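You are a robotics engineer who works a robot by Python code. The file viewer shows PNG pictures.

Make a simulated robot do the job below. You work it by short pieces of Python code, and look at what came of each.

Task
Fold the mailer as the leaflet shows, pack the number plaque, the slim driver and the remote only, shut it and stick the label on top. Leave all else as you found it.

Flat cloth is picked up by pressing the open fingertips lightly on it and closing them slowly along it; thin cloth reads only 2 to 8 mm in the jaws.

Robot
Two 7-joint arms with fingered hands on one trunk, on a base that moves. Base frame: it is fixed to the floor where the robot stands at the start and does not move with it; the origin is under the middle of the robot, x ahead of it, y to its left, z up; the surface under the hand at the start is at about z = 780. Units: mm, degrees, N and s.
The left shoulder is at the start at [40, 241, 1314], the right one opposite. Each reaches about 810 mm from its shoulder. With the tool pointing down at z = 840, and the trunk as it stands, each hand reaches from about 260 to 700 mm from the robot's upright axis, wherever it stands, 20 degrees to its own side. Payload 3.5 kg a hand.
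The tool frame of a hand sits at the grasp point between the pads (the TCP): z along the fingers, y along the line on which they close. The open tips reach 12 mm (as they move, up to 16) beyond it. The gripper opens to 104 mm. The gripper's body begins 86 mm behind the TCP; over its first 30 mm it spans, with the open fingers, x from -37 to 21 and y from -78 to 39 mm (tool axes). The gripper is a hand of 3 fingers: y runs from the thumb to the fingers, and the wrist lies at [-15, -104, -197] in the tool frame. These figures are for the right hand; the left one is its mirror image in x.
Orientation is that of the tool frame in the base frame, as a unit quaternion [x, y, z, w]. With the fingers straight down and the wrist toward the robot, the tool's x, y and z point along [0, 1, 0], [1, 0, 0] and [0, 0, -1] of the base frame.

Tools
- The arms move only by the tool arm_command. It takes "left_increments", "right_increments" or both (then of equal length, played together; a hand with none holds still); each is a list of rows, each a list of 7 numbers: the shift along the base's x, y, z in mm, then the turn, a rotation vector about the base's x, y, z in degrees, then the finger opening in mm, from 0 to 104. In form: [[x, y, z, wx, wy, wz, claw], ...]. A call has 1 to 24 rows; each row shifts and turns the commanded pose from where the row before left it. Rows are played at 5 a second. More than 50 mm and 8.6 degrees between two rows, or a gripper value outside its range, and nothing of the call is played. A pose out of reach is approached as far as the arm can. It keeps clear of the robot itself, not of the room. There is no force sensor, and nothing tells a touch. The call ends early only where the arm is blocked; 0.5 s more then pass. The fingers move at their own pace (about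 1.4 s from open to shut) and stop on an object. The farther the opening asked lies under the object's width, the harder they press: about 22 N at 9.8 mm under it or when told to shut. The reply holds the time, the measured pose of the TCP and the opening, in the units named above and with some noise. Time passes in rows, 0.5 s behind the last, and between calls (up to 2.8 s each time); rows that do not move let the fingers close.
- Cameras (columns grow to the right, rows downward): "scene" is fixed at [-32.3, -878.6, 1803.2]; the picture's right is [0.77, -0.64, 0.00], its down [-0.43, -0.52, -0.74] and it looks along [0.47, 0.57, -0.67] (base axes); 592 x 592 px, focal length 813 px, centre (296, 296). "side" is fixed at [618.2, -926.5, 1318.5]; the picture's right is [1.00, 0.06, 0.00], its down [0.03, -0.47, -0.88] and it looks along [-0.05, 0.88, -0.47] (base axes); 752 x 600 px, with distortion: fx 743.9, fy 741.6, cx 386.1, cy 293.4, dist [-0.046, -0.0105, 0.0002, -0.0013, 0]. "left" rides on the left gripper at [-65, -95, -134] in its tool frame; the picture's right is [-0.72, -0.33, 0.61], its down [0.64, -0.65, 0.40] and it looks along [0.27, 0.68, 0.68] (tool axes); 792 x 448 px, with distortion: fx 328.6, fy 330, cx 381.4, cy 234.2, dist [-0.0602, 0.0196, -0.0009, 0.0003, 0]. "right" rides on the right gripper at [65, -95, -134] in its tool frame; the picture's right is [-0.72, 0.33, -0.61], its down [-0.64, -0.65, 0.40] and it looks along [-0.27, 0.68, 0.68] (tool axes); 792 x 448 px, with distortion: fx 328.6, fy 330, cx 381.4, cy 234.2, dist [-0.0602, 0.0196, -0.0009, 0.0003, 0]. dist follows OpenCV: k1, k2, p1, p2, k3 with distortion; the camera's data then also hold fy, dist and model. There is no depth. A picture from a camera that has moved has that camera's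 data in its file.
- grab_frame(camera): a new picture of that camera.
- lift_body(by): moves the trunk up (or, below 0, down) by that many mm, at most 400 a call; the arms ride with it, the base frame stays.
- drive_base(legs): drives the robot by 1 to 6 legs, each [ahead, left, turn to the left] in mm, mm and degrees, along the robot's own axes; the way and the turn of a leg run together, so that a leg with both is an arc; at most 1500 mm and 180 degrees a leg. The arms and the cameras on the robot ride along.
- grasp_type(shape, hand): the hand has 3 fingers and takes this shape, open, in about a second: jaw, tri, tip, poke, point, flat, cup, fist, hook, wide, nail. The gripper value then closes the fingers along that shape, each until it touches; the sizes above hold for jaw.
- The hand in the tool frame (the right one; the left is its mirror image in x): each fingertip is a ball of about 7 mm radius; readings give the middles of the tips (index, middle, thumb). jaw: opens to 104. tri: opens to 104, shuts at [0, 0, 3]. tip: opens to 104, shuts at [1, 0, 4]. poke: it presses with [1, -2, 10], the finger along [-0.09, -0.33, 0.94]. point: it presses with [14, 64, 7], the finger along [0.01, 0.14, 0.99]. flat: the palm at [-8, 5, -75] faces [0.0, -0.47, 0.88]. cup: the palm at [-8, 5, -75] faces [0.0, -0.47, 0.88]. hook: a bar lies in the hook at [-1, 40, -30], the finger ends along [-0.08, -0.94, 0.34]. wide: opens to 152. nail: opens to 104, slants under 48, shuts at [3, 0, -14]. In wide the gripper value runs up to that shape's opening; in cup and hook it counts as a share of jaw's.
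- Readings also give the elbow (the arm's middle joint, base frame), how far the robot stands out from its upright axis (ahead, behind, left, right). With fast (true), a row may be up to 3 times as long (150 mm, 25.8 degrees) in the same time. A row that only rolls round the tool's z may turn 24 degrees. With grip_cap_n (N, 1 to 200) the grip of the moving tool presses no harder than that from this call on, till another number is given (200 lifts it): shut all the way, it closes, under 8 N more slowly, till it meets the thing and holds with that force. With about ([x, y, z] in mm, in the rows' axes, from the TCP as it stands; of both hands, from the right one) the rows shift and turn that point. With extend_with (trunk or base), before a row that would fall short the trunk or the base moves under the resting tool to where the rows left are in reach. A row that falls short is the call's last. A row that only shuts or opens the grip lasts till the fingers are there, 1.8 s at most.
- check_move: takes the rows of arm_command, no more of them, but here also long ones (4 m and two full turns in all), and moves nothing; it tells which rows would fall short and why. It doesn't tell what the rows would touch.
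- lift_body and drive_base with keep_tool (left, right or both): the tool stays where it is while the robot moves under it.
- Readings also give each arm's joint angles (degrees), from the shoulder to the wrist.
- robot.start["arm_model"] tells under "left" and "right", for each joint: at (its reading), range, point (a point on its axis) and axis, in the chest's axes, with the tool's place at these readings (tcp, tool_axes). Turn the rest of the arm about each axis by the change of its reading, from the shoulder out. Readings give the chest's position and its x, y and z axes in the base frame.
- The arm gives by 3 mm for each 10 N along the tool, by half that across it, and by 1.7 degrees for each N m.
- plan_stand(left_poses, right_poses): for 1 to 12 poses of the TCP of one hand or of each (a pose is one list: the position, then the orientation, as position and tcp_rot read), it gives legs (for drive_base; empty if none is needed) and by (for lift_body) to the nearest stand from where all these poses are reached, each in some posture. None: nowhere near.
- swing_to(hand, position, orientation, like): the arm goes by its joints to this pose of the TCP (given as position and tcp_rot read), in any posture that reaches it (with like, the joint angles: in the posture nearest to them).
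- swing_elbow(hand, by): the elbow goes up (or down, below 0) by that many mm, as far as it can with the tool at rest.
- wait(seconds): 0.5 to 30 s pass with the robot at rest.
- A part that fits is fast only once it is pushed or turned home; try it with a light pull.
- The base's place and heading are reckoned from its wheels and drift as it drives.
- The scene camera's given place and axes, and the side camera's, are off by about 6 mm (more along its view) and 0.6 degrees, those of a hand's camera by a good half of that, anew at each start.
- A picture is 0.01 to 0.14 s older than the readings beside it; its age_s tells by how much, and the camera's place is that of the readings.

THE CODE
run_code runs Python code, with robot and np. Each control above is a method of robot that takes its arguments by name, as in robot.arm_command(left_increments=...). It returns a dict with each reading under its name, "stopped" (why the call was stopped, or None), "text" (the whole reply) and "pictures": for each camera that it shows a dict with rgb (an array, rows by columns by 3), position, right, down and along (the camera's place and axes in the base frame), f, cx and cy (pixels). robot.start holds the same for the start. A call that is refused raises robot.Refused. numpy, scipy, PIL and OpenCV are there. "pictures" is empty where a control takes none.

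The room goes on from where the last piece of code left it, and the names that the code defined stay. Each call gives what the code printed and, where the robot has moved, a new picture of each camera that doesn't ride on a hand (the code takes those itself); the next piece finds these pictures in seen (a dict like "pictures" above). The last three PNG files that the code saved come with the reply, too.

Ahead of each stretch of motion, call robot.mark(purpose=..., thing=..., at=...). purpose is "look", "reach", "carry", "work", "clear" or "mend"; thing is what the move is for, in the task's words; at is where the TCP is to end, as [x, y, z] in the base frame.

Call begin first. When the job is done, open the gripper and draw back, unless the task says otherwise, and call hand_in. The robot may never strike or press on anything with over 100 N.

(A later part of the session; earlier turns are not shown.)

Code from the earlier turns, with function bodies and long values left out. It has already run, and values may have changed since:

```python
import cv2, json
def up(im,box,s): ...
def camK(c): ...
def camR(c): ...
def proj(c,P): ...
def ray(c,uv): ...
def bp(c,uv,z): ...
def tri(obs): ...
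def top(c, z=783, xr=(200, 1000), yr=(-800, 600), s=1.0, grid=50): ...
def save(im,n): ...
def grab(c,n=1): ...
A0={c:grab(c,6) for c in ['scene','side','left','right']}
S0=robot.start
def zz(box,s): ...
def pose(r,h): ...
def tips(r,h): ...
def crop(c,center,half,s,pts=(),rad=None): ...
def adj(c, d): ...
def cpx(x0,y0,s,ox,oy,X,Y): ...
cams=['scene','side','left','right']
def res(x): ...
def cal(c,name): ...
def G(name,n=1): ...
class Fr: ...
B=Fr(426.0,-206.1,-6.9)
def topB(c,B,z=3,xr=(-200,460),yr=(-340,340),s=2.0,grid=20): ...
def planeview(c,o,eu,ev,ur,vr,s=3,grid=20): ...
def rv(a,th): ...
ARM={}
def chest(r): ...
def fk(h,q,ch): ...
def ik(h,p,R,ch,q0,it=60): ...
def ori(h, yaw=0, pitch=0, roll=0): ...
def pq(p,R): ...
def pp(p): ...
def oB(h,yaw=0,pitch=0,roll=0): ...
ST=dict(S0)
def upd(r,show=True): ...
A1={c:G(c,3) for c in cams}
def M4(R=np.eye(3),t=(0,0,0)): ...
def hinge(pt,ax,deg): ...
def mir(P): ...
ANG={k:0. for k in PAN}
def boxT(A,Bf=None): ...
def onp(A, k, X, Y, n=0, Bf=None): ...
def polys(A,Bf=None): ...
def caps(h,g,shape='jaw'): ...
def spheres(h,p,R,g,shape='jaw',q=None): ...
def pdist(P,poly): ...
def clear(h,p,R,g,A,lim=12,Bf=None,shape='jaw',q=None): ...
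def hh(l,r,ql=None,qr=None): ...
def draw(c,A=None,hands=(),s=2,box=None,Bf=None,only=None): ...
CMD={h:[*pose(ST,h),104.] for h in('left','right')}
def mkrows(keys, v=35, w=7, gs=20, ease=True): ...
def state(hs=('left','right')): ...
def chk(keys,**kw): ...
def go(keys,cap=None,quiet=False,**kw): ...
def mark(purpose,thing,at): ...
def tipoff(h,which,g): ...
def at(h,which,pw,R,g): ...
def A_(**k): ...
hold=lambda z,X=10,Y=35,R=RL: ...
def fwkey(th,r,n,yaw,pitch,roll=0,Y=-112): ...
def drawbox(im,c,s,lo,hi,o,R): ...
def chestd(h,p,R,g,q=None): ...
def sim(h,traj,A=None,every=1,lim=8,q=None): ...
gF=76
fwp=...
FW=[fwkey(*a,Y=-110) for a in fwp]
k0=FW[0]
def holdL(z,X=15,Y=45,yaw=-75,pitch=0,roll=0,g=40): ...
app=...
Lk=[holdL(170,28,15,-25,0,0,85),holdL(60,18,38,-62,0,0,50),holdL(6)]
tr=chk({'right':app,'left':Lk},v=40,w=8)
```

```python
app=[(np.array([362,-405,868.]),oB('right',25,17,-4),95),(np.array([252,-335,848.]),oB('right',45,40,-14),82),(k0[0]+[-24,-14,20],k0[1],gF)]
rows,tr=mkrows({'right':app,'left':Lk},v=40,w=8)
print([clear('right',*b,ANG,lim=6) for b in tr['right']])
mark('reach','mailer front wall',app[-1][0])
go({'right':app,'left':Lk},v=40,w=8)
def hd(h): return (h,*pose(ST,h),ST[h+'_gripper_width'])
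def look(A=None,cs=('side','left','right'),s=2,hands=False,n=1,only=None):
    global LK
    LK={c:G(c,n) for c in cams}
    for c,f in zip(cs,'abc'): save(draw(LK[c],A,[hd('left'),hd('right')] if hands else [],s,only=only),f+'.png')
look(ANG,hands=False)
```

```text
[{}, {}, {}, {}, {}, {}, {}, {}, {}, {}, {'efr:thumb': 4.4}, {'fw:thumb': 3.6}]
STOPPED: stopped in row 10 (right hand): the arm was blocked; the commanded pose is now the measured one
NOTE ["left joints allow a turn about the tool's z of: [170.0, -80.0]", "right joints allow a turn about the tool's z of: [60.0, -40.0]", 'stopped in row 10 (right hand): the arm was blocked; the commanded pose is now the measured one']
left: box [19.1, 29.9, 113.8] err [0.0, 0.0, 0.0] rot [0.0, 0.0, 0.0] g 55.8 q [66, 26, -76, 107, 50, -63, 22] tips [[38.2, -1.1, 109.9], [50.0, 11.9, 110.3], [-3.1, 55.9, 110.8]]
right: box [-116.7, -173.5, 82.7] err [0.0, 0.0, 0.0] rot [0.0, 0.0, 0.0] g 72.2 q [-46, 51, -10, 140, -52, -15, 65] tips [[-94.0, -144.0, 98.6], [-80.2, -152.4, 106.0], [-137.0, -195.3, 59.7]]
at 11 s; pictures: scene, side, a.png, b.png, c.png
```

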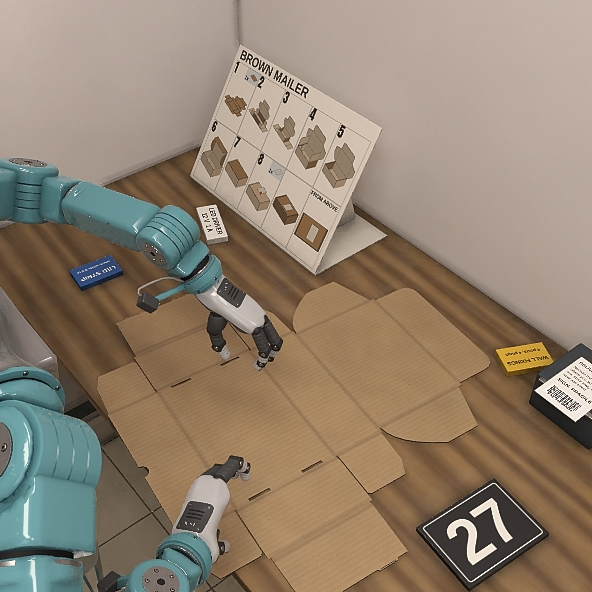

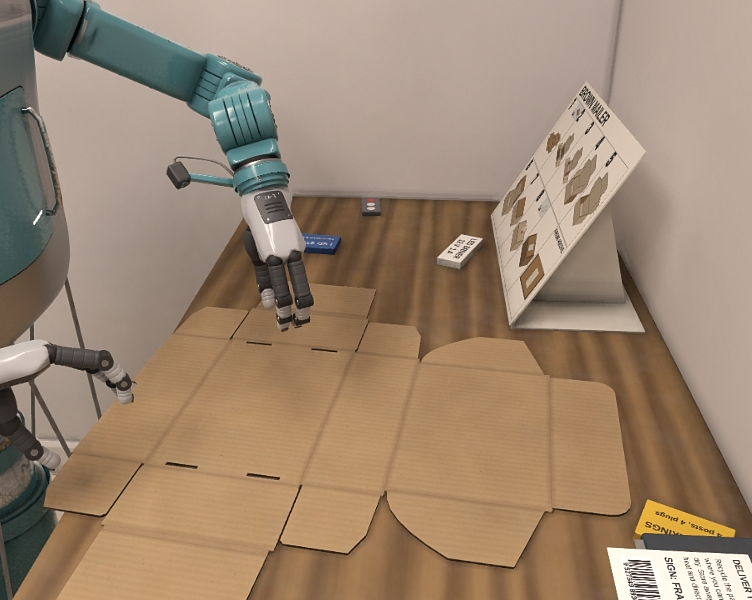

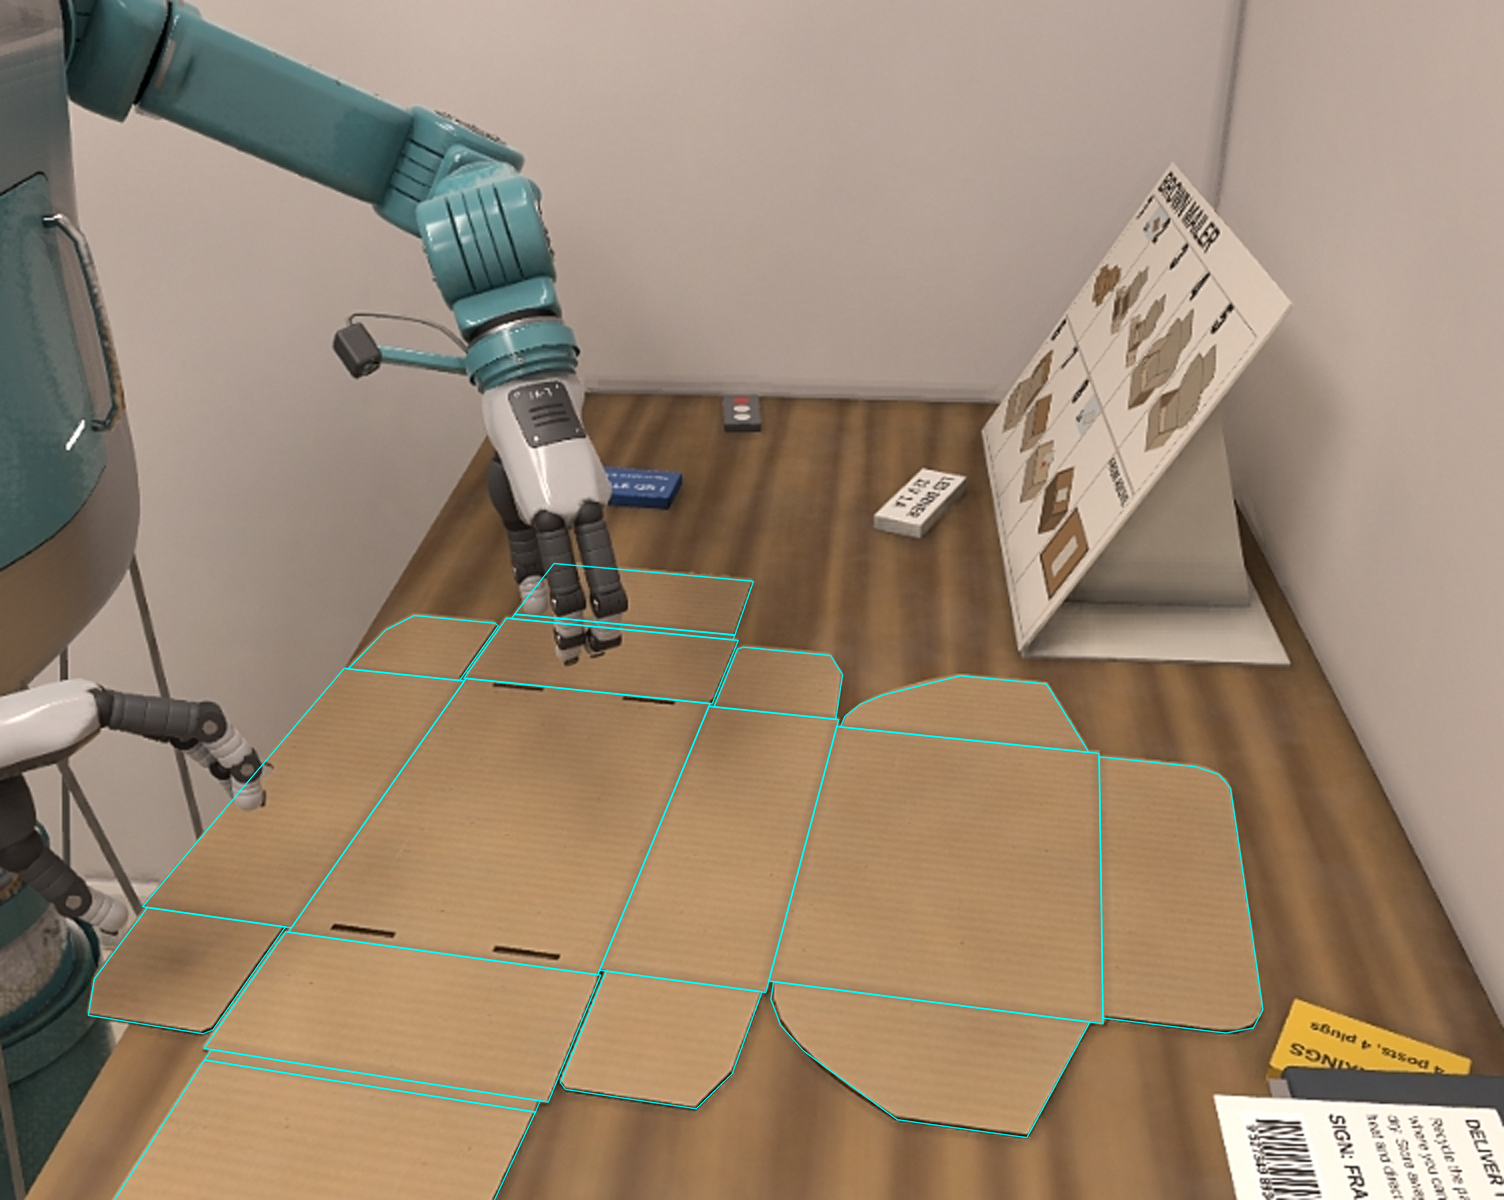

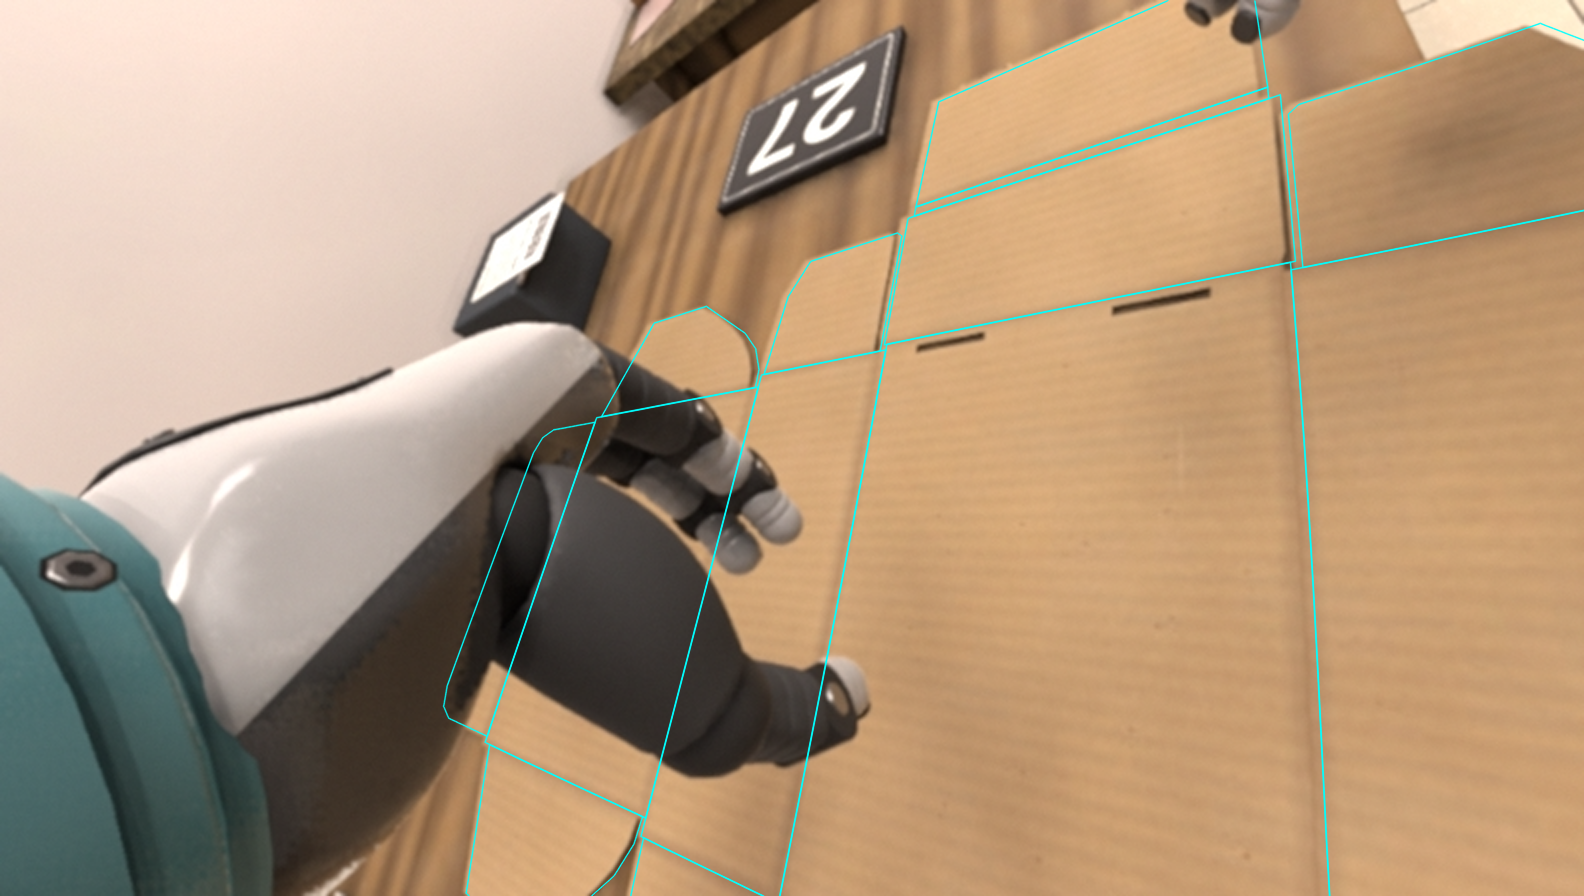

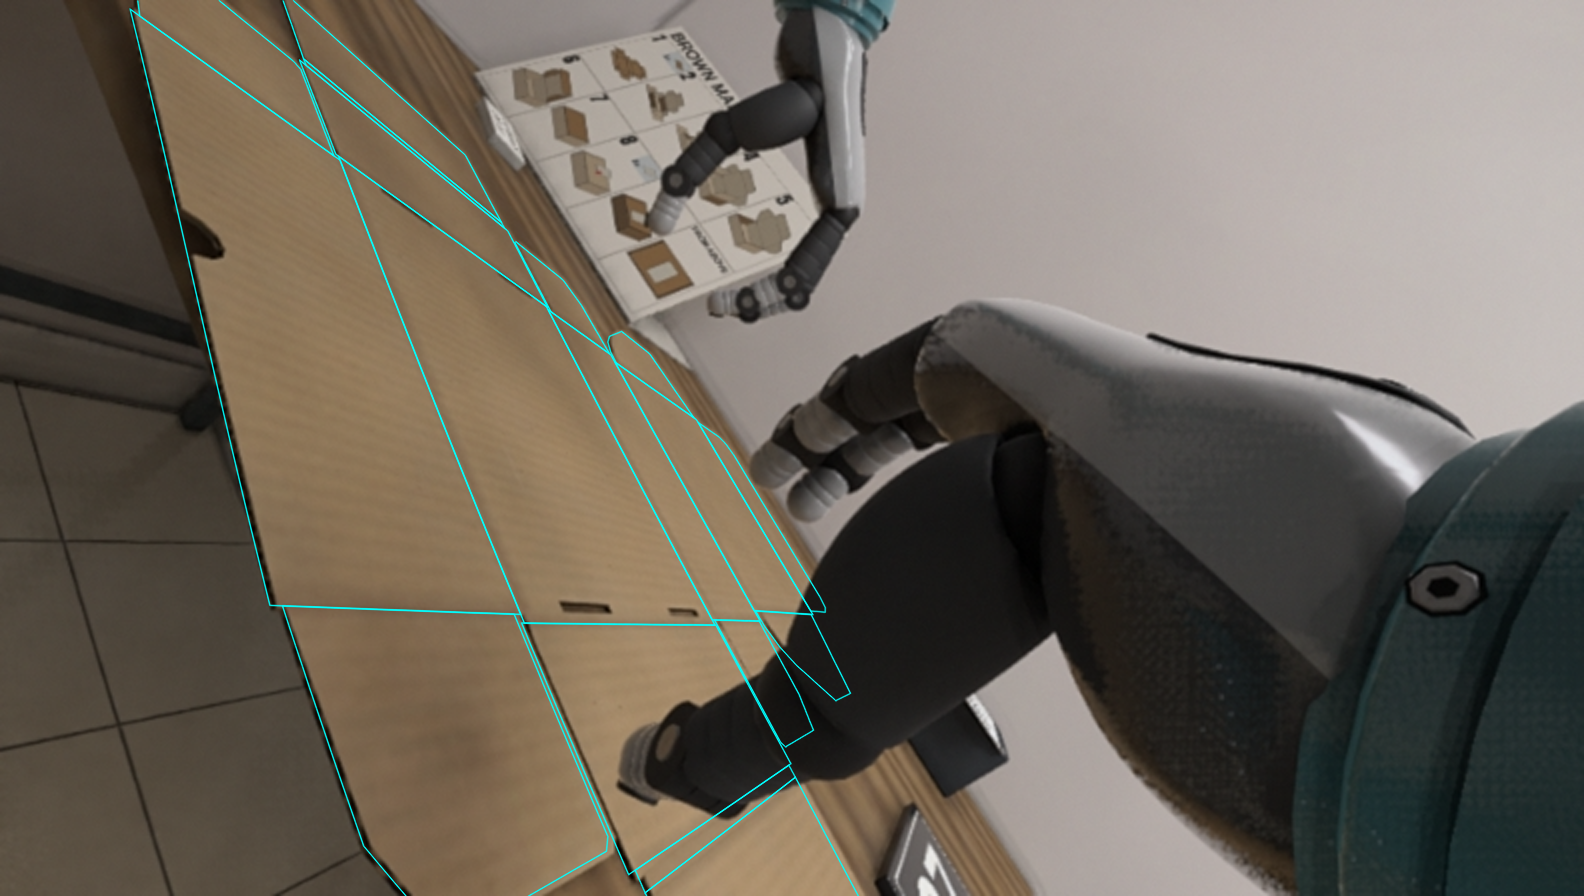

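```python
print(ST['text'])
for i,k in enumerate(tr['right']): print(i+1,pp(B.l(k[0])))
print(fk('right',ST['right_joint angles'],chest(ST))[2].round())
q=ST['right_joint angles']
def postures(h,k,n=30):
    rng=np.random.default_rng(0); out=[]
    for i in range(n):
        q0=rng.uniform(ARM[h]['rng'][:,0]*.7,ARM[h]['rng'][:,1]*.7); q0[3]=90
        q,e=ik(h,k[0],k[1],chest(ST),q0,it=80)
        if e<1 and not any(np.abs(q-o).max()<12 for o in out): out.append(q)
    for q in out: print(np.round(q).astype(int).tolist(),pp(fk(h,q,chest(ST))[2][3]))
postures('right',CMD['right']); print(); postures('right',FW[0]); print(); postures('right',FW[3])
```

```text
t: 10.9
left_position: [448.6, -178.7, 893.8]
left_tcp_rot: [0.956, 0.292, 0.0, 0.001]
left_gripper_width: 55.8
left_shape: jaw
left_fingertips: [[-5.9, 35.9, 4.0], [11.5, 33.8, 3.6], [0.2, -34.2, 2.9]]
left_joint angles: [65.5, 25.7, -75.5, 107.1, 49.6, -62.7, 22.0]
left_elbow: [309.1, 179.5, 1068.3]
right_position: [289.3, -364.3, 862.7]
right_tcp_rot: [0.44, 0.847, 0.207, 0.213]
right_gripper_width: 72.2
right_shape: jaw
right_fingertips: [[5.7, 39.7, 5.4], [-10.6, 46.7, 4.6], [0.0, -37.5, 3.4]]
right_joint angles: [-46.3, 50.7, -9.9, 140.4, -52.2, -15.4, 65.2]
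right_elbow: [-75.1, -640.2, 1072.3]
left joints allow a turn about the tool's z of: [170.0, -80.0]
right joints allow a turn about the tool's z of: [60.0, -40.0]
trunk travel left (down, up): [-307.0, 447.0]
robot x, y, heading: [-1.2, -166.9, 0.1]
stands out: [501.0, 240.0, 409.0, 547.0]
chest position: [43.9, -168.5, 1212.2]
chest axes: [[0.9925, 0.0038, -0.1224], [-0.0038, 1.0, 0.0002], [0.1224, 0.0002, 0.9925]]
stopped in row 10 (right hand): the arm was blocked; the commanded pose is now the measured one
1 [-15.8, -236.5, 124.6]
2 [-19.6, -229.2, 112.5]
3 [-25.7, -221.1, 101.8]
4 [-33.3, -212.2, 93.0]
5 [-42.5, -202.7, 86.6]
6 [-62.3, -193.8, 82.5]
7 [-90.8, -184.9, 79.8]
8 [-121.0, -174.5, 76.9]
9 [-146.1, -161.3, 72.7]
10 [-159.9, -143.4, 65.0]
11 [-169.0, -116.4, 41.9]
12 [-172.7, -97.5, 24.3]
[[  64. -342. 1210.]
 [  65. -409. 1210.]
 [  19. -479. 1175.]
 [ -74. -640. 1071.]
 [ -10. -592. 1021.]
 [ 121. -465.  971.]
 [ 167. -441.  953.]]
[12, 78, -81, 141, 109, 49, -83] [78.1, -697.9, 1119.5]
[-45, 4, 12, 141, 70, -37, -74] [-155.6, -438.0, 1003.7]
[-45, 4, 12, 141, -110, 37, 105] [-155.4, -435.8, 1003.2]
[-48, 34, -1, 141, 26, -10, -19] [-123.8, -578.6, 1043.9]
[29, 78, -99, 141, -71, -53, 99] [95.5, -697.8, 1123.7]
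[-48, 26, 2, 141, 52, -16, -48] [-139.8, -545.0, 1032.3]
[6, 78, -74, 141, -71, -48, 97] [71.2, -697.6, 1117.9]
[162, 106, 132, 141, 110, 41, -87] [39.2, -693.7, 1109.3]
[-47, 48, -8, 141, -45, -13, 56] [-84.0, -629.9, 1065.2]
[-48, 39, -3, 141, -4, -9, 13] [-110.8, -598.7, 1051.6]

[3, 53, -78, 114, 75, 44, -74] [57.9, -632.7, 1005.5]
[-41, -3, 1, 114, 106, -43, -136] [-140.7, -396.8, 987.2]
[-39, 15, -12, 114, -50, 26, 28] [-128.2, -481.8, 987.6]
[-41, 7, -6, 114, -63, 33, 37] [-137.7, -444.4, 987.0]
[-36, 26, -22, 114, -18, 19, 1] [-102.7, -533.1, 989.8]
[-39, -17, 12, 114, 95, -58, -133] [-126.5, -327.2, 989.3]
[-18, 46, -50, 114, 57, 29, -62] [-13.4, -611.5, 998.3]
[4, 53, -78, 114, -105, -45, 106] [59.0, -632.9, 1005.7]
[-26, 41, -40, 114, 41, 23, -50] [-45.5, -592.4, 995.2]
[165, 132, 126, 114, 60, 31, -65] [-3.1, -616.2, 999.3]
[-38, 22, -17, 114, -33, 21, 14] [-114.6, -513.1, 988.8]

[43, 66, -100, 139, 134, 36, -101] [150.3, -671.4, 1084.9]
[-30, 13, -5, 139, 52, -47, -58] [-89.3, -474.2, 957.0]
[-30, 6, -1, 139, -126, 53, 117] [-94.3, -439.6, 953.6]
[-21, 43, -25, 139, 24, -25, -12] [-17.9, -608.0, 996.7]
[-15, 50, -32, 139, 9, -23, 7] [9.8, -631.4, 1011.5]
[35, 66, -90, 139, -43, -34, 74] [134.7, -672.1, 1076.9]
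[-27, 30, -15, 139, 43, -33, -38] [-58.2, -555.6, 974.8]
[21, 65, -75, 139, -37, -30, 65] [109.2, -670.7, 1063.7]
[-1, 60, -50, 139, -19, -24, 42] [60.4, -658.7, 1038.2]
[-8, 56, -42, 139, -9, -23, 29] [40.0, -649.8, 1027.5]
at 11 s; pictures: none, as the robot has not moved
```

```python
mark('mend','right elbow',CMD['right'][0])
r=upd(robot.swing_elbow(hand='right',by=42)); print(r['text']); state()
CMD['left'][2]=56; CMD['right'][2]=76
app=[(np.array([248,-335,846.]),oB('right',45,40,-14),78),(k0[0]+[-24,-14,20],k0[1],gF)]
Lk=[holdL(55,17,40,-66,0,0,46),holdL(6)]
tr=chk({'right':app,'left':Lk},v=25,w=5)
sim('right',tr['right'])
```

```text
t: 12.7
left_position: [448.4, -178.5, 894.1]
left_tcp_rot: [0.957, 0.292, 0.001, 0.001]
left_gripper_width: 48.7
left_shape: jaw
left_fingertips: [[-5.8, 31.1, 4.0], [11.0, 30.9, 4.4], [-0.2, -32.1, 2.2]]
left_joint angles: [65.5, 25.7, -75.5, 107.1, 49.6, -62.8, 22.0]
left_elbow: [306.7, 181.4, 1070.4]
right_position: [289.2, -364.4, 863.0]
right_tcp_rot: [0.442, 0.846, 0.207, 0.213]
right_gripper_width: 78.2
right_shape: jaw
right_fingertips: [[5.9, 46.9, 3.7], [-11.2, 46.9, 4.1], [0.0, -49.2, 3.3]]
right_joint angles: [-23.5, 73.2, -42.0, 140.4, -70.3, -39.1, 92.8]
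right_elbow: [30.8, -690.0, 1106.1]
trunk travel left (down, up): [-307.0, 447.0]
robot x, y, heading: [-1.2, -166.8, 0.1]
stands out: [500.0, 240.0, 409.0, 594.0]
chest position: [43.5, -168.2, 1212.2]
chest axes: [[0.9925, 0.0038, -0.122], [-0.0038, 1.0, 0.0], [0.122, 0.0005, 0.9925]]
left: box [18.9, 30.1, 114.1] err [-0.2, 0.2, 0.3] rot [0.0, -0.1, -0.0] g 48.7 q [66, 26, -76, 107, 50, -63, 22] tips [[34.9, 2.8, 110.2], [47.5, 13.9, 109.8], [-2.2, 54.2, 111.8]]
right: box [-116.8, -173.6, 83.0] err [-0.1, -0.1, 0.3] rot [0.1, 0.0, -0.2] g 78.2 q [-24, 73, -42, 140, -70, -39, 93] tips [[-90.7, -140.1, 104.2], [-80.0, -153.2, 106.9], [-144.2, -202.3, 53.8]]
7 rows; every row is in reach
left fingertips at the last pose, as now bent (base frame): [[444.0, -194.0, 794.0], [461.0, -192.0, 794.0], [442.0, -131.0, 795.0]]
right fingertips at the last pose, as now bent (base frame): [[260.0, -248.0, 831.0], [271.0, -260.0, 837.0], [227.0, -312.0, 768.0]]
1 [-127.2, -172.3, 82.0] [-22, 74, -46, 140, -76, -40, 96] 0 (48.1, 'cam') {}
2 [-143.0, -167.1, 78.2] [-21, 74, -51, 138, -85, -42, 100] 0 (47.8, 'cam') {}
3 [-155.1, -158.4, 72.1] [-19, 72, -56, 136, -92, -42, 102] 0 (44.2, 'palm') {}
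4 [-161.9, -147.5, 64.7] [-16, 70, -60, 133, -97, -43, 104] 0 (33.1, 'palm') {}
5 [-166.5, -131.9, 52.8] [-12, 66, -64, 129, -102, -42, 105] 0 (21.5, 'palm') {}
6 [-170.7, -111.4, 35.8] [-8, 60, -69, 123, -107, -43, 106] 0 (8.9, 'palm') {'fw:thumb': 3.9, 'efr:thumb': 2.7}
7 [-172.7, -97.5, 24.3] [-5, 57, -73, 120, -109, -44, 106] 0 (1.6, 'palm') {'fw:thumb': 3.6, 'efr:thumb': 6.3}
at 13 s; pictures: scene, side
```

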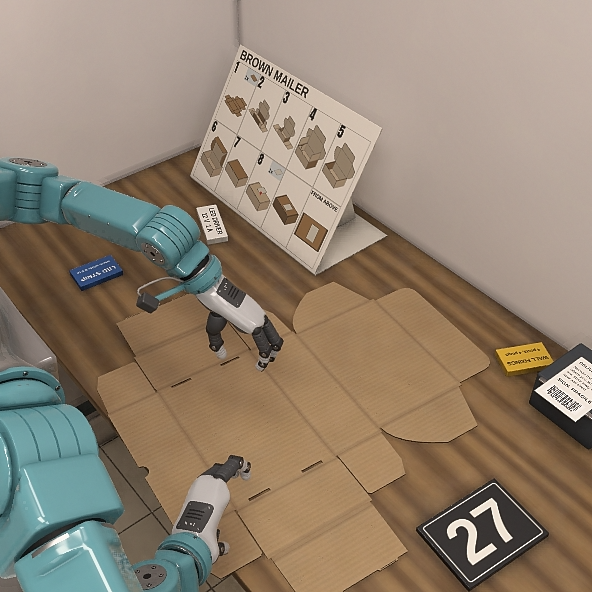

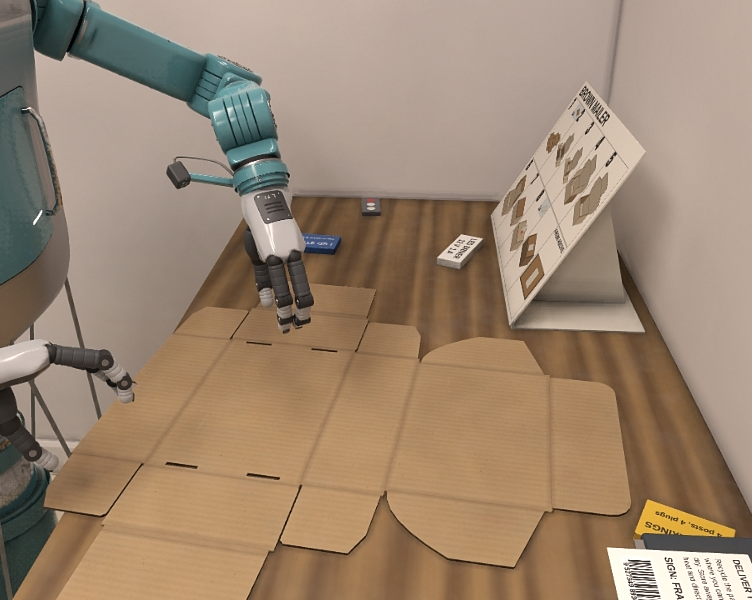

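```python
def go(keys,cap=None,quiet=False,**kw):
    rows,traj=mkrows(keys,**kw); n=len(next(iter(rows.values()))); parts=int(np.ceil(n/24)); cuts=np.linspace(0,n,parts+1).round().astype(int)
    for a,b in zip(cuts[:-1],cuts[1:]):
        args={h+'_increments':np.round(rows[h][a:b],3).tolist() for h in rows}
        if cap is not None: args['grip_cap_n']=cap
        r=upd(robot.arm_command(**args))
        for h in rows: CMD[h]=list(traj[h][b-1])
        extra=[l for l in r['text'].split('\n') if l.split(':')[0] not in S0 and not l.startswith('t:') and 'joints allow' not in l]
        if extra: print('NOTE',extra)
        if r.get('stopped') or any('reach' in l for l in extra):
            for h in rows: CMD[h]=[*pose(ST,h),CMD[h][2]]
            state(); return False
    if not quiet: print('t',ST['t'],n,'rows'); state()
    return True
CMD['left'][2]=49;CMD['right'][2]=78
app=[(np.array([244,-335,848.]),oB('right',45,40,-14),76),(k0[0]+[-26,-14,22],k0[1],gF)]
mark('reach','mailer front wall',app[-1][0])
go({'right':app,'left':Lk},v=22,w=5)
look(ANG,cs=('side','right'))
```

```text
STOPPED: stopped in row 3 (right hand): the arm was blocked; the commanded pose is now the measured one
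NOTE ['stopped in row 3 (right hand): the arm was blocked; the commanded pose is now the measured one']
left: box [18.2, 31.8, 104.0] err [0.0, 0.0, 0.0] rot [0.0, 0.0, 0.0] g 47.0 q [65, 26, -76, 105, 54, -59, 15] tips [[30.6, 3.6, 100.5], [45.3, 13.3, 99.7], [-0.8, 57.7, 101.7]]
right: box [-127.7, -170.1, 87.1] err [0.0, 0.0, 0.0] rot [0.0, 0.0, 0.0] g 74.6 q [-26, 74, -42, 140, -78, -39, 97] tips [[-104.8, -137.1, 108.0], [-94.1, -149.8, 112.1], [-152.0, -197.8, 58.5]]
at 14 s; pictures: scene, side, a.png, b.png
```

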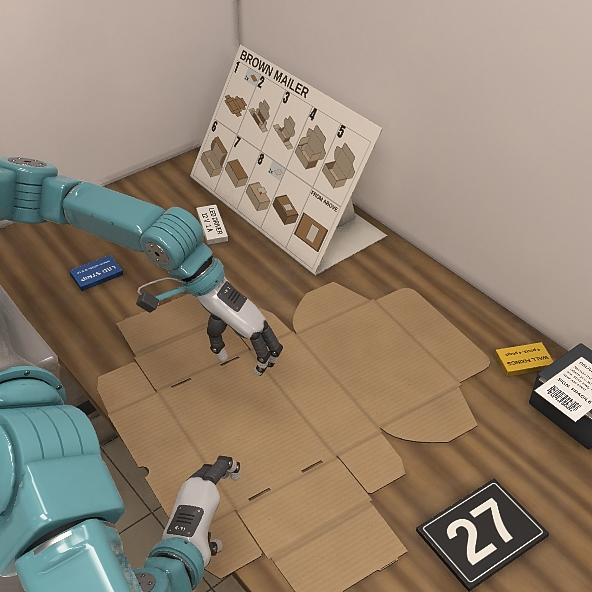

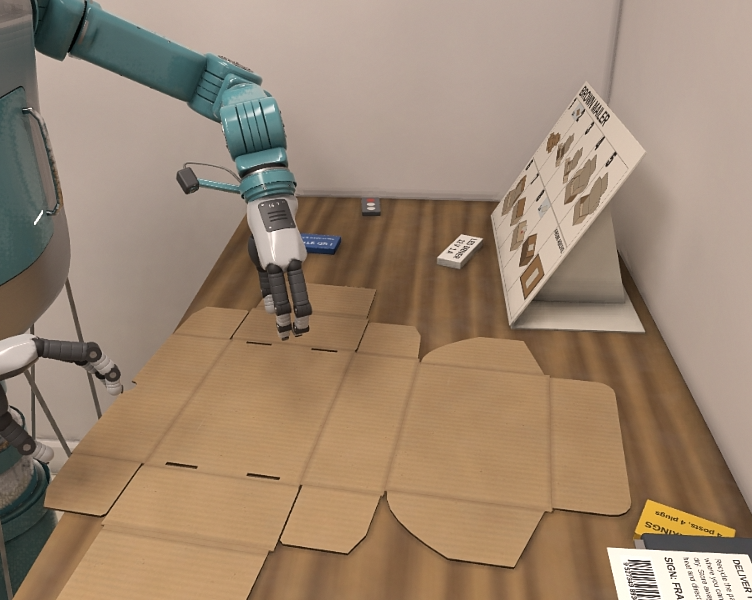

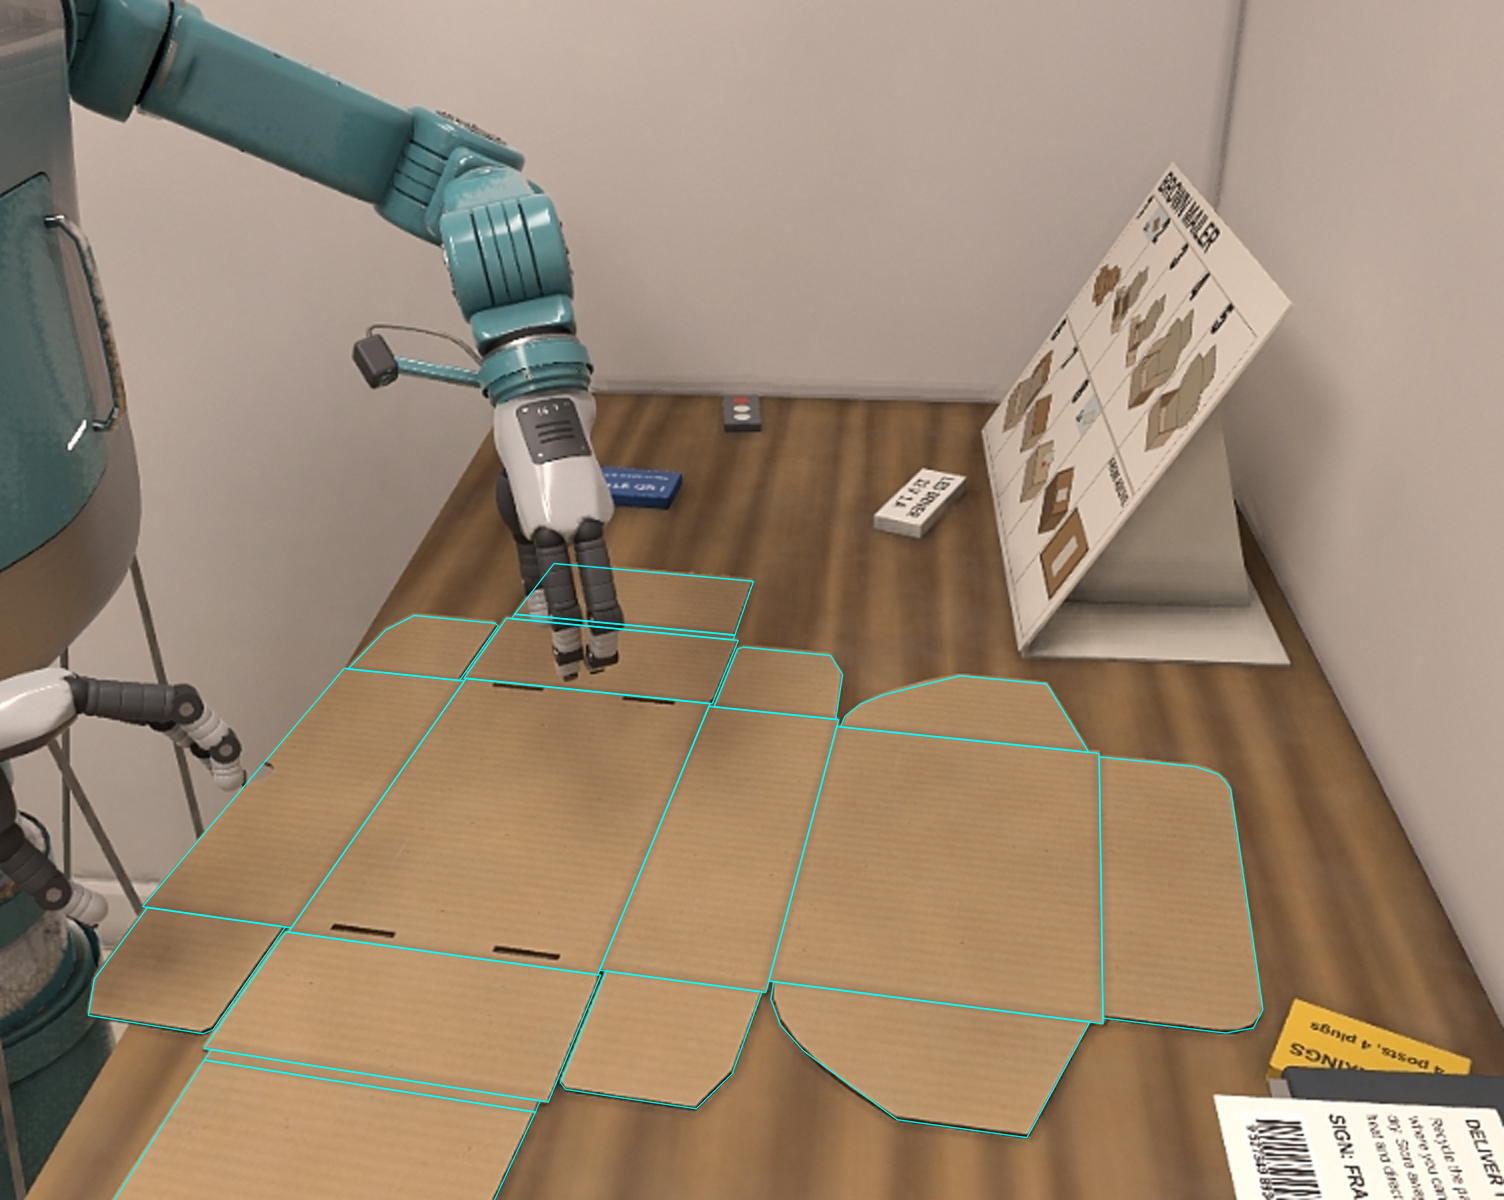

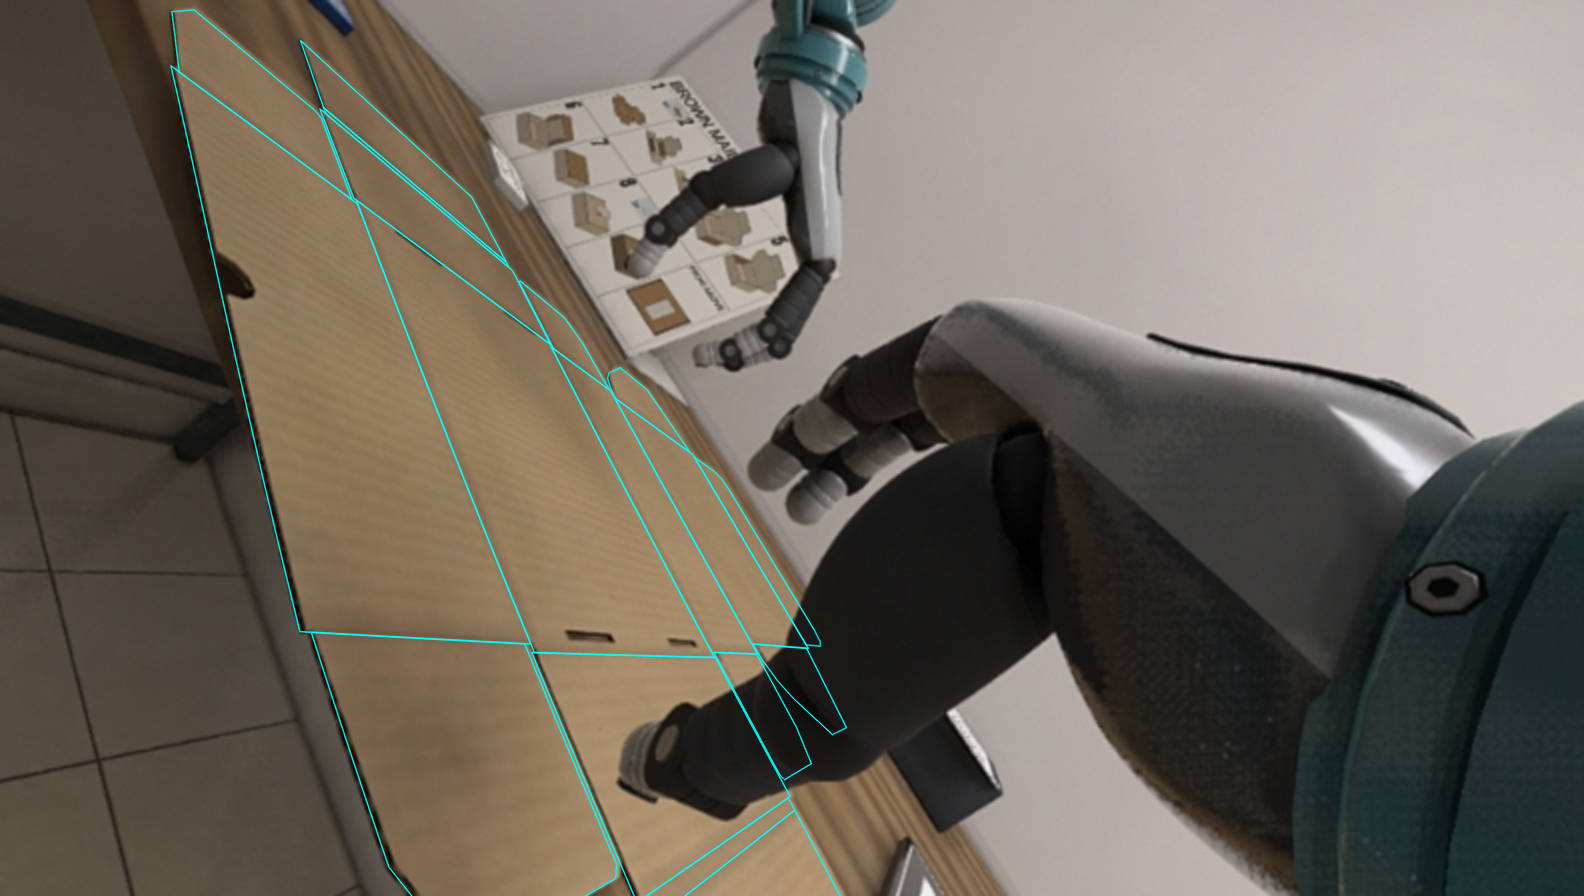

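```python
print(ST['text'])
p,R=pose(ST,'right'); c_,Rc=chest(ST)
camp=p+R@[65,-95,-134]; wr=p+R@[-15,-104,-197]
print('cam',pp(camp),pp((camp-c_)@Rc),'wrist',pp(wr),pp((wr-c_)@Rc))
def dots(c,pts,s=2,box=None):
    im=draw(c,s=s,box=box); b=np.array((box or (0,0))[:2])
    for P in pts:
        q=(proj(c,P)-b+.5)*s-.5
        if not np.isnan(q).any(): cv2.circle(im,(int(q[0]),int(q[1])),5,(255,0,0),2)
    return im
save(np.hstack([dots(A1['scene'],[camp,wr,camp-[0,0,30],wr-[0,0,60]],3,(0,300,260,592)),dots(LK['scene'],[camp,wr],3,(0,300,260,592))]),'a.png')
save(np.hstack([dots(A1['side'],[camp,wr],3,(0,200,200,600)),dots(LK['side'],[camp,wr],3,(0,200,200,600))]),'b.png')
save(draw(LK['left']),'c.png')
```

```text
t: 13.7
left_position: [447.9, -176.7, 884.0]
left_tcp_rot: [0.968, 0.251, 0.0, 0.001]
left_gripper_width: 47.0
left_shape: jaw
left_fingertips: [[-6.5, 30.1, 3.6], [11.0, 30.9, 4.4], [-0.2, -32.1, 2.2]]
left_joint angles: [65.4, 26.3, -76.3, 104.9, 53.5, -59.4, 14.7]
left_elbow: [305.9, 182.0, 1064.8]
right_position: [278.8, -359.6, 867.1]
right_tcp_rot: [0.424, 0.849, 0.223, 0.223]
right_gripper_width: 74.6
right_shape: jaw
right_fingertips: [[6.2, 44.6, 4.1], [-10.9, 45.1, 3.3], [0.1, -46.6, 2.7]]
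right_joint angles: [-26.0, 73.6, -42.3, 140.2, -78.4, -39.3, 97.2]
right_elbow: [28.3, -692.7, 1113.0]
left joints allow a turn about the tool's z of: [170.0, -160.0]
right joints allow a turn about the tool's z of: [50.0, -40.0]
trunk travel left (down, up): [-307.0, 447.0]
robot x, y, heading: [-1.2, -166.9, 0.1]
stands out: [498.0, 240.0, 412.0, 594.0]
chest position: [45.3, -166.8, 1212.3]
chest axes: [[0.9924, 0.0037, -0.1232], [-0.0037, 1.0, -0.0001], [0.1232, 0.0005, 0.9924]]
stopped in row 3 (right hand): the arm was blocked; the commanded pose is now the measured one
cam [108.6, -383.1, 908.2] [99.5, -216.5, -294.1] wrist [110.5, -465.5, 968.7] [93.7, -298.9, -233.8]
at 14 s; pictures: a.png, b.png, c.png
```

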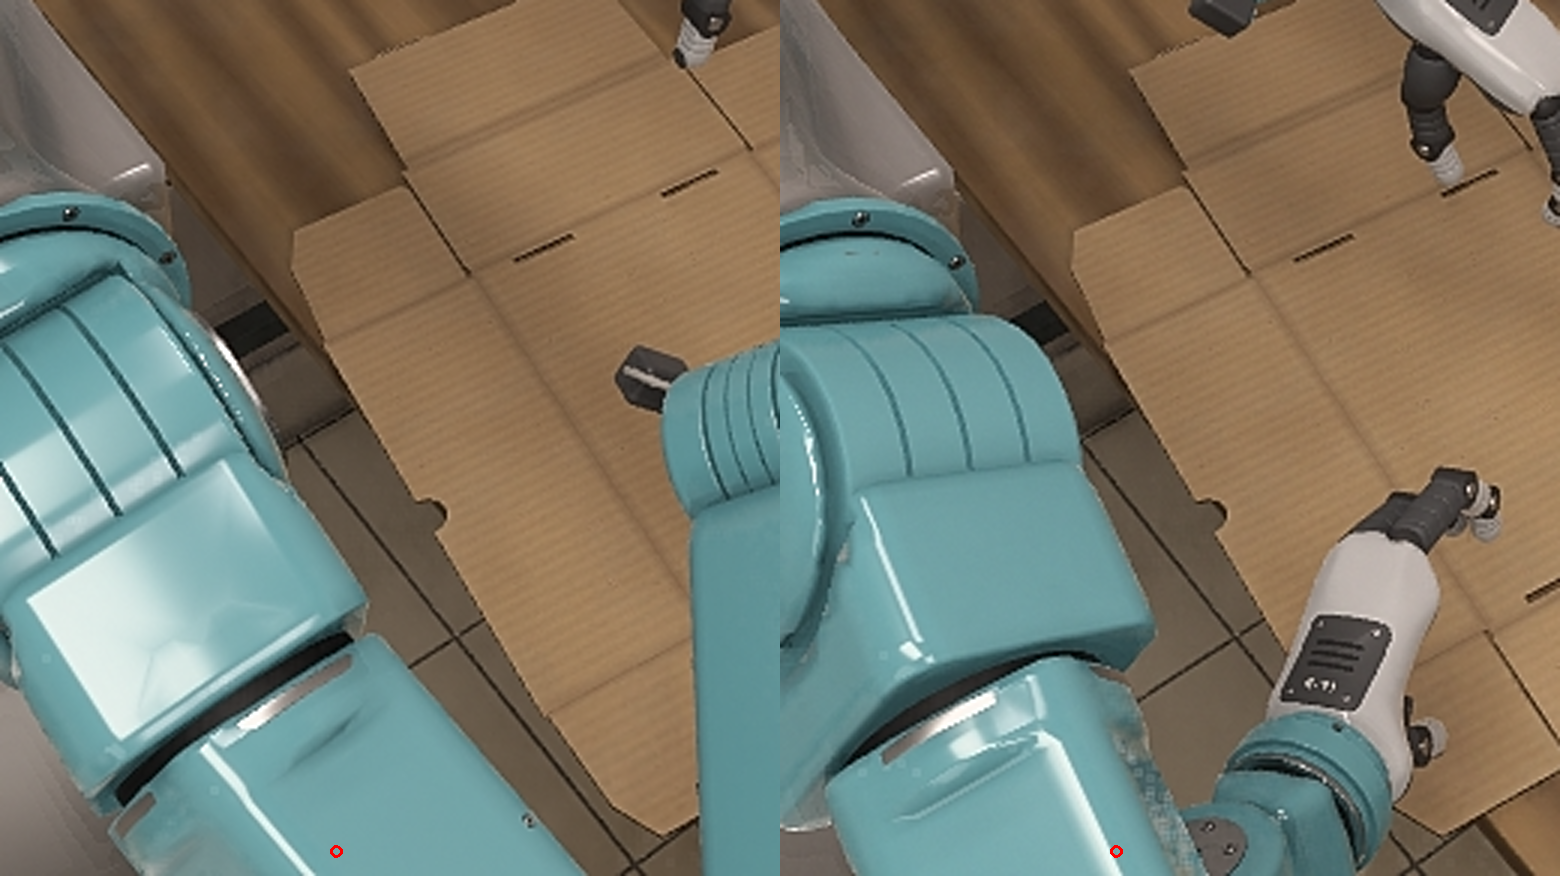

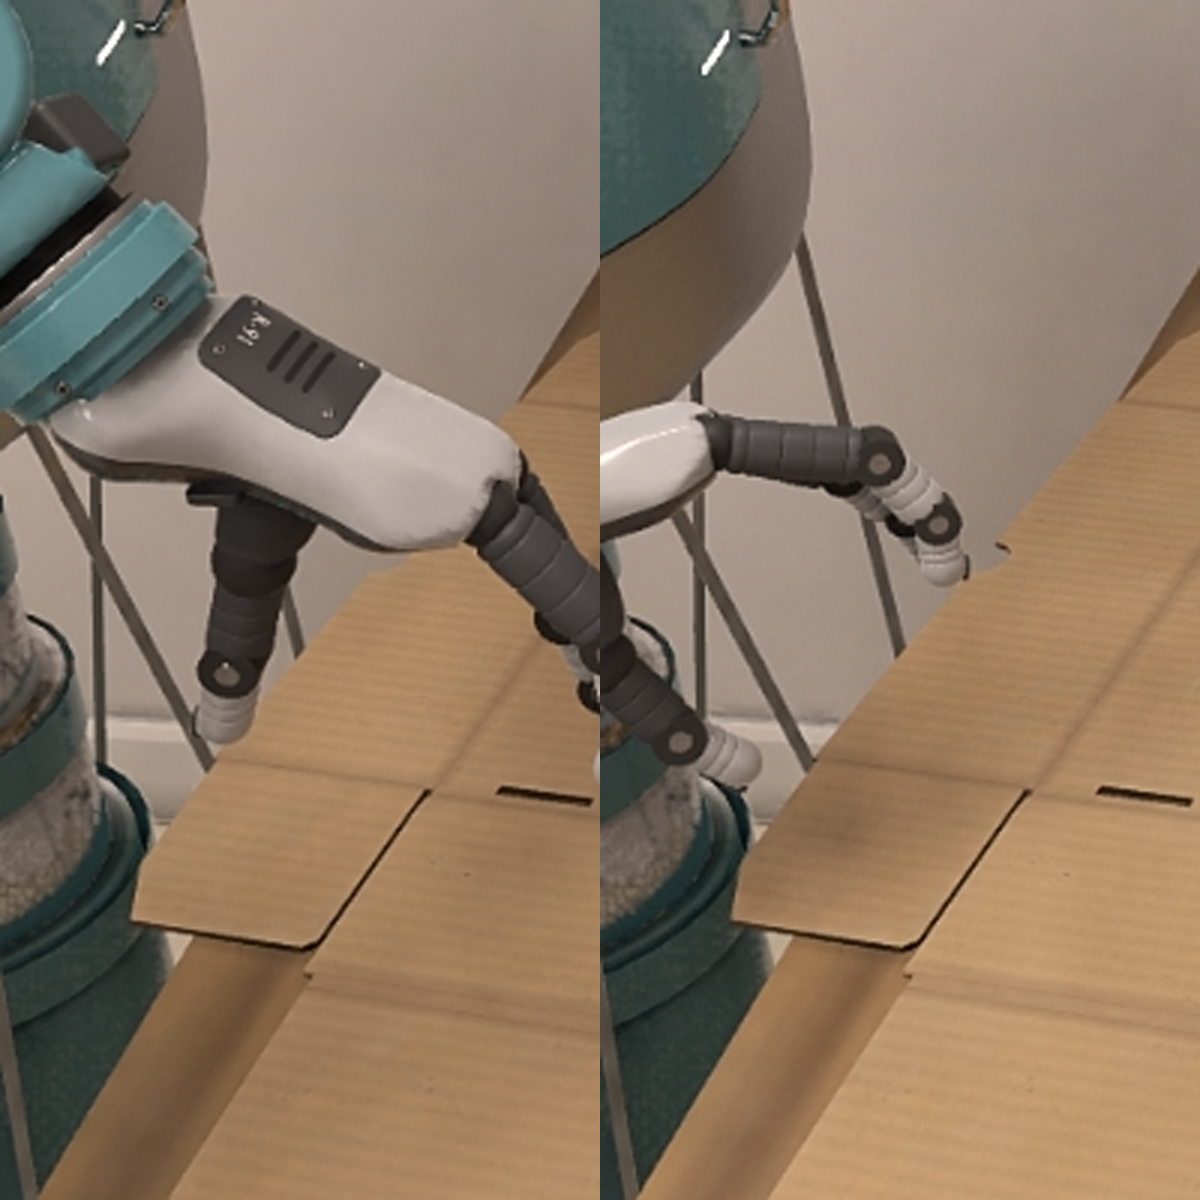

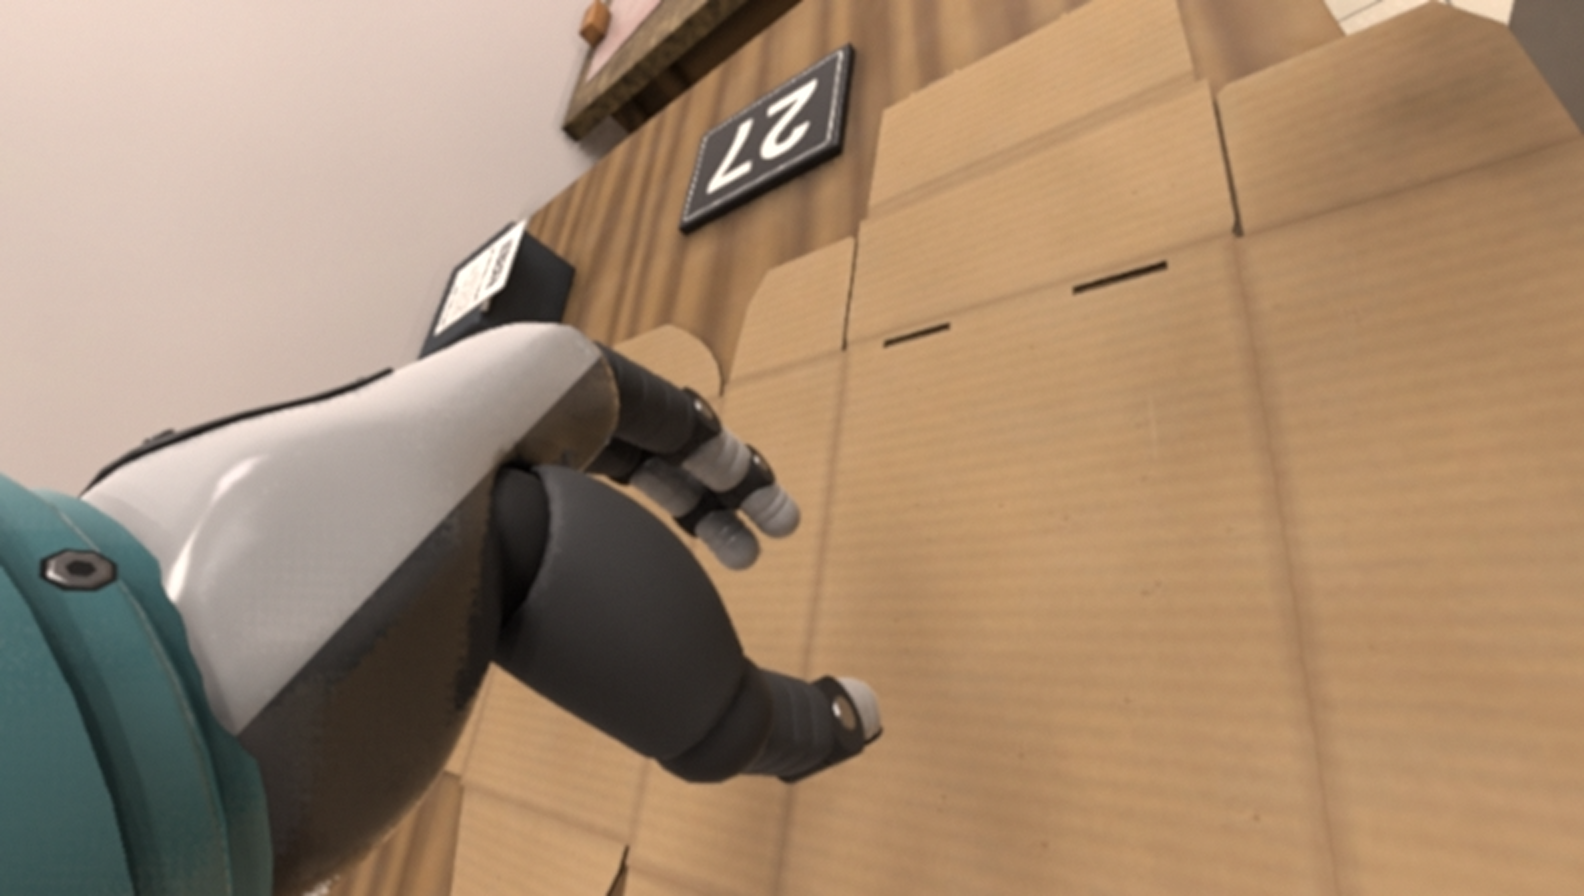

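```python
CAMT={}
for h in ('left','right'):
    c=A0[h]; p,R=pose(S0,h); CAMT[h]=dict(position=R.T@(np.array(c['position'])-p),right=R.T@c['right'],down=R.T@c['down'],along=R.T@c['along'])
def vcam(h,k):
    c=dict(A0[h]); t=CAMT[h]; c['position']=k[0]+k[1]@t['position']
    for n in('right','down','along'): c[n]=k[1]@t[n]
    return cal(c,h)
for yaw,pitch in[(-95,0),(-105,0),(-105,15),(-115,10),(-115,20),(-125,15)]:
    k=(CMD['left'][0],oB('left',yaw,pitch),47)
    q,e=ik('left',k[0],k[1],chest(ST),ST['left_joint angles'])
    print(yaw,pitch,proj(vcam('left',k),np.array([camp,wr,wr-[0,0,100],wr+[-50,-150,50]])).round().tolist(),np.round(q),round(e))
```

```text
-95 0 [[518.0, -173.0], [424.0, -220.0], [471.0, -94.0], [354.0, -257.0]] [ 69.  20. -74.  86.  89. -66. -46.] 0
-105 0 [[445.0, -110.0], [360.0, -140.0], [413.0, -47.0], [296.0, -161.0]] [ 70.  17. -74.  80.  94. -71. -58.] 0
-105 15 [[482.0, -30.0], [412.0, -43.0], [457.0, 23.0], [366.0, -49.0]] [ 62.  19. -63.  75. 103. -73. -72.] 0
-115 10 [[420.0, -9.0], [351.0, -21.0], [399.0, 40.0], [302.0, -25.0]] [ 67.  14. -68.  68. 104. -79. -78.] 0
-115 20 [[448.0, 33.0], [387.0, 25.0], [430.0, 79.0], [345.0, 26.0]] [ 63.  13. -61.  61. 109. -83. -86.] 0
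-125 15 [[394.0, 50.0], [332.0, 45.0], [378.0, 95.0], [288.0, 47.0]] [ 69.   8. -68.  54. 110. -89. -93.] 0
at 14 s; pictures: none, as the robot has not moved
```

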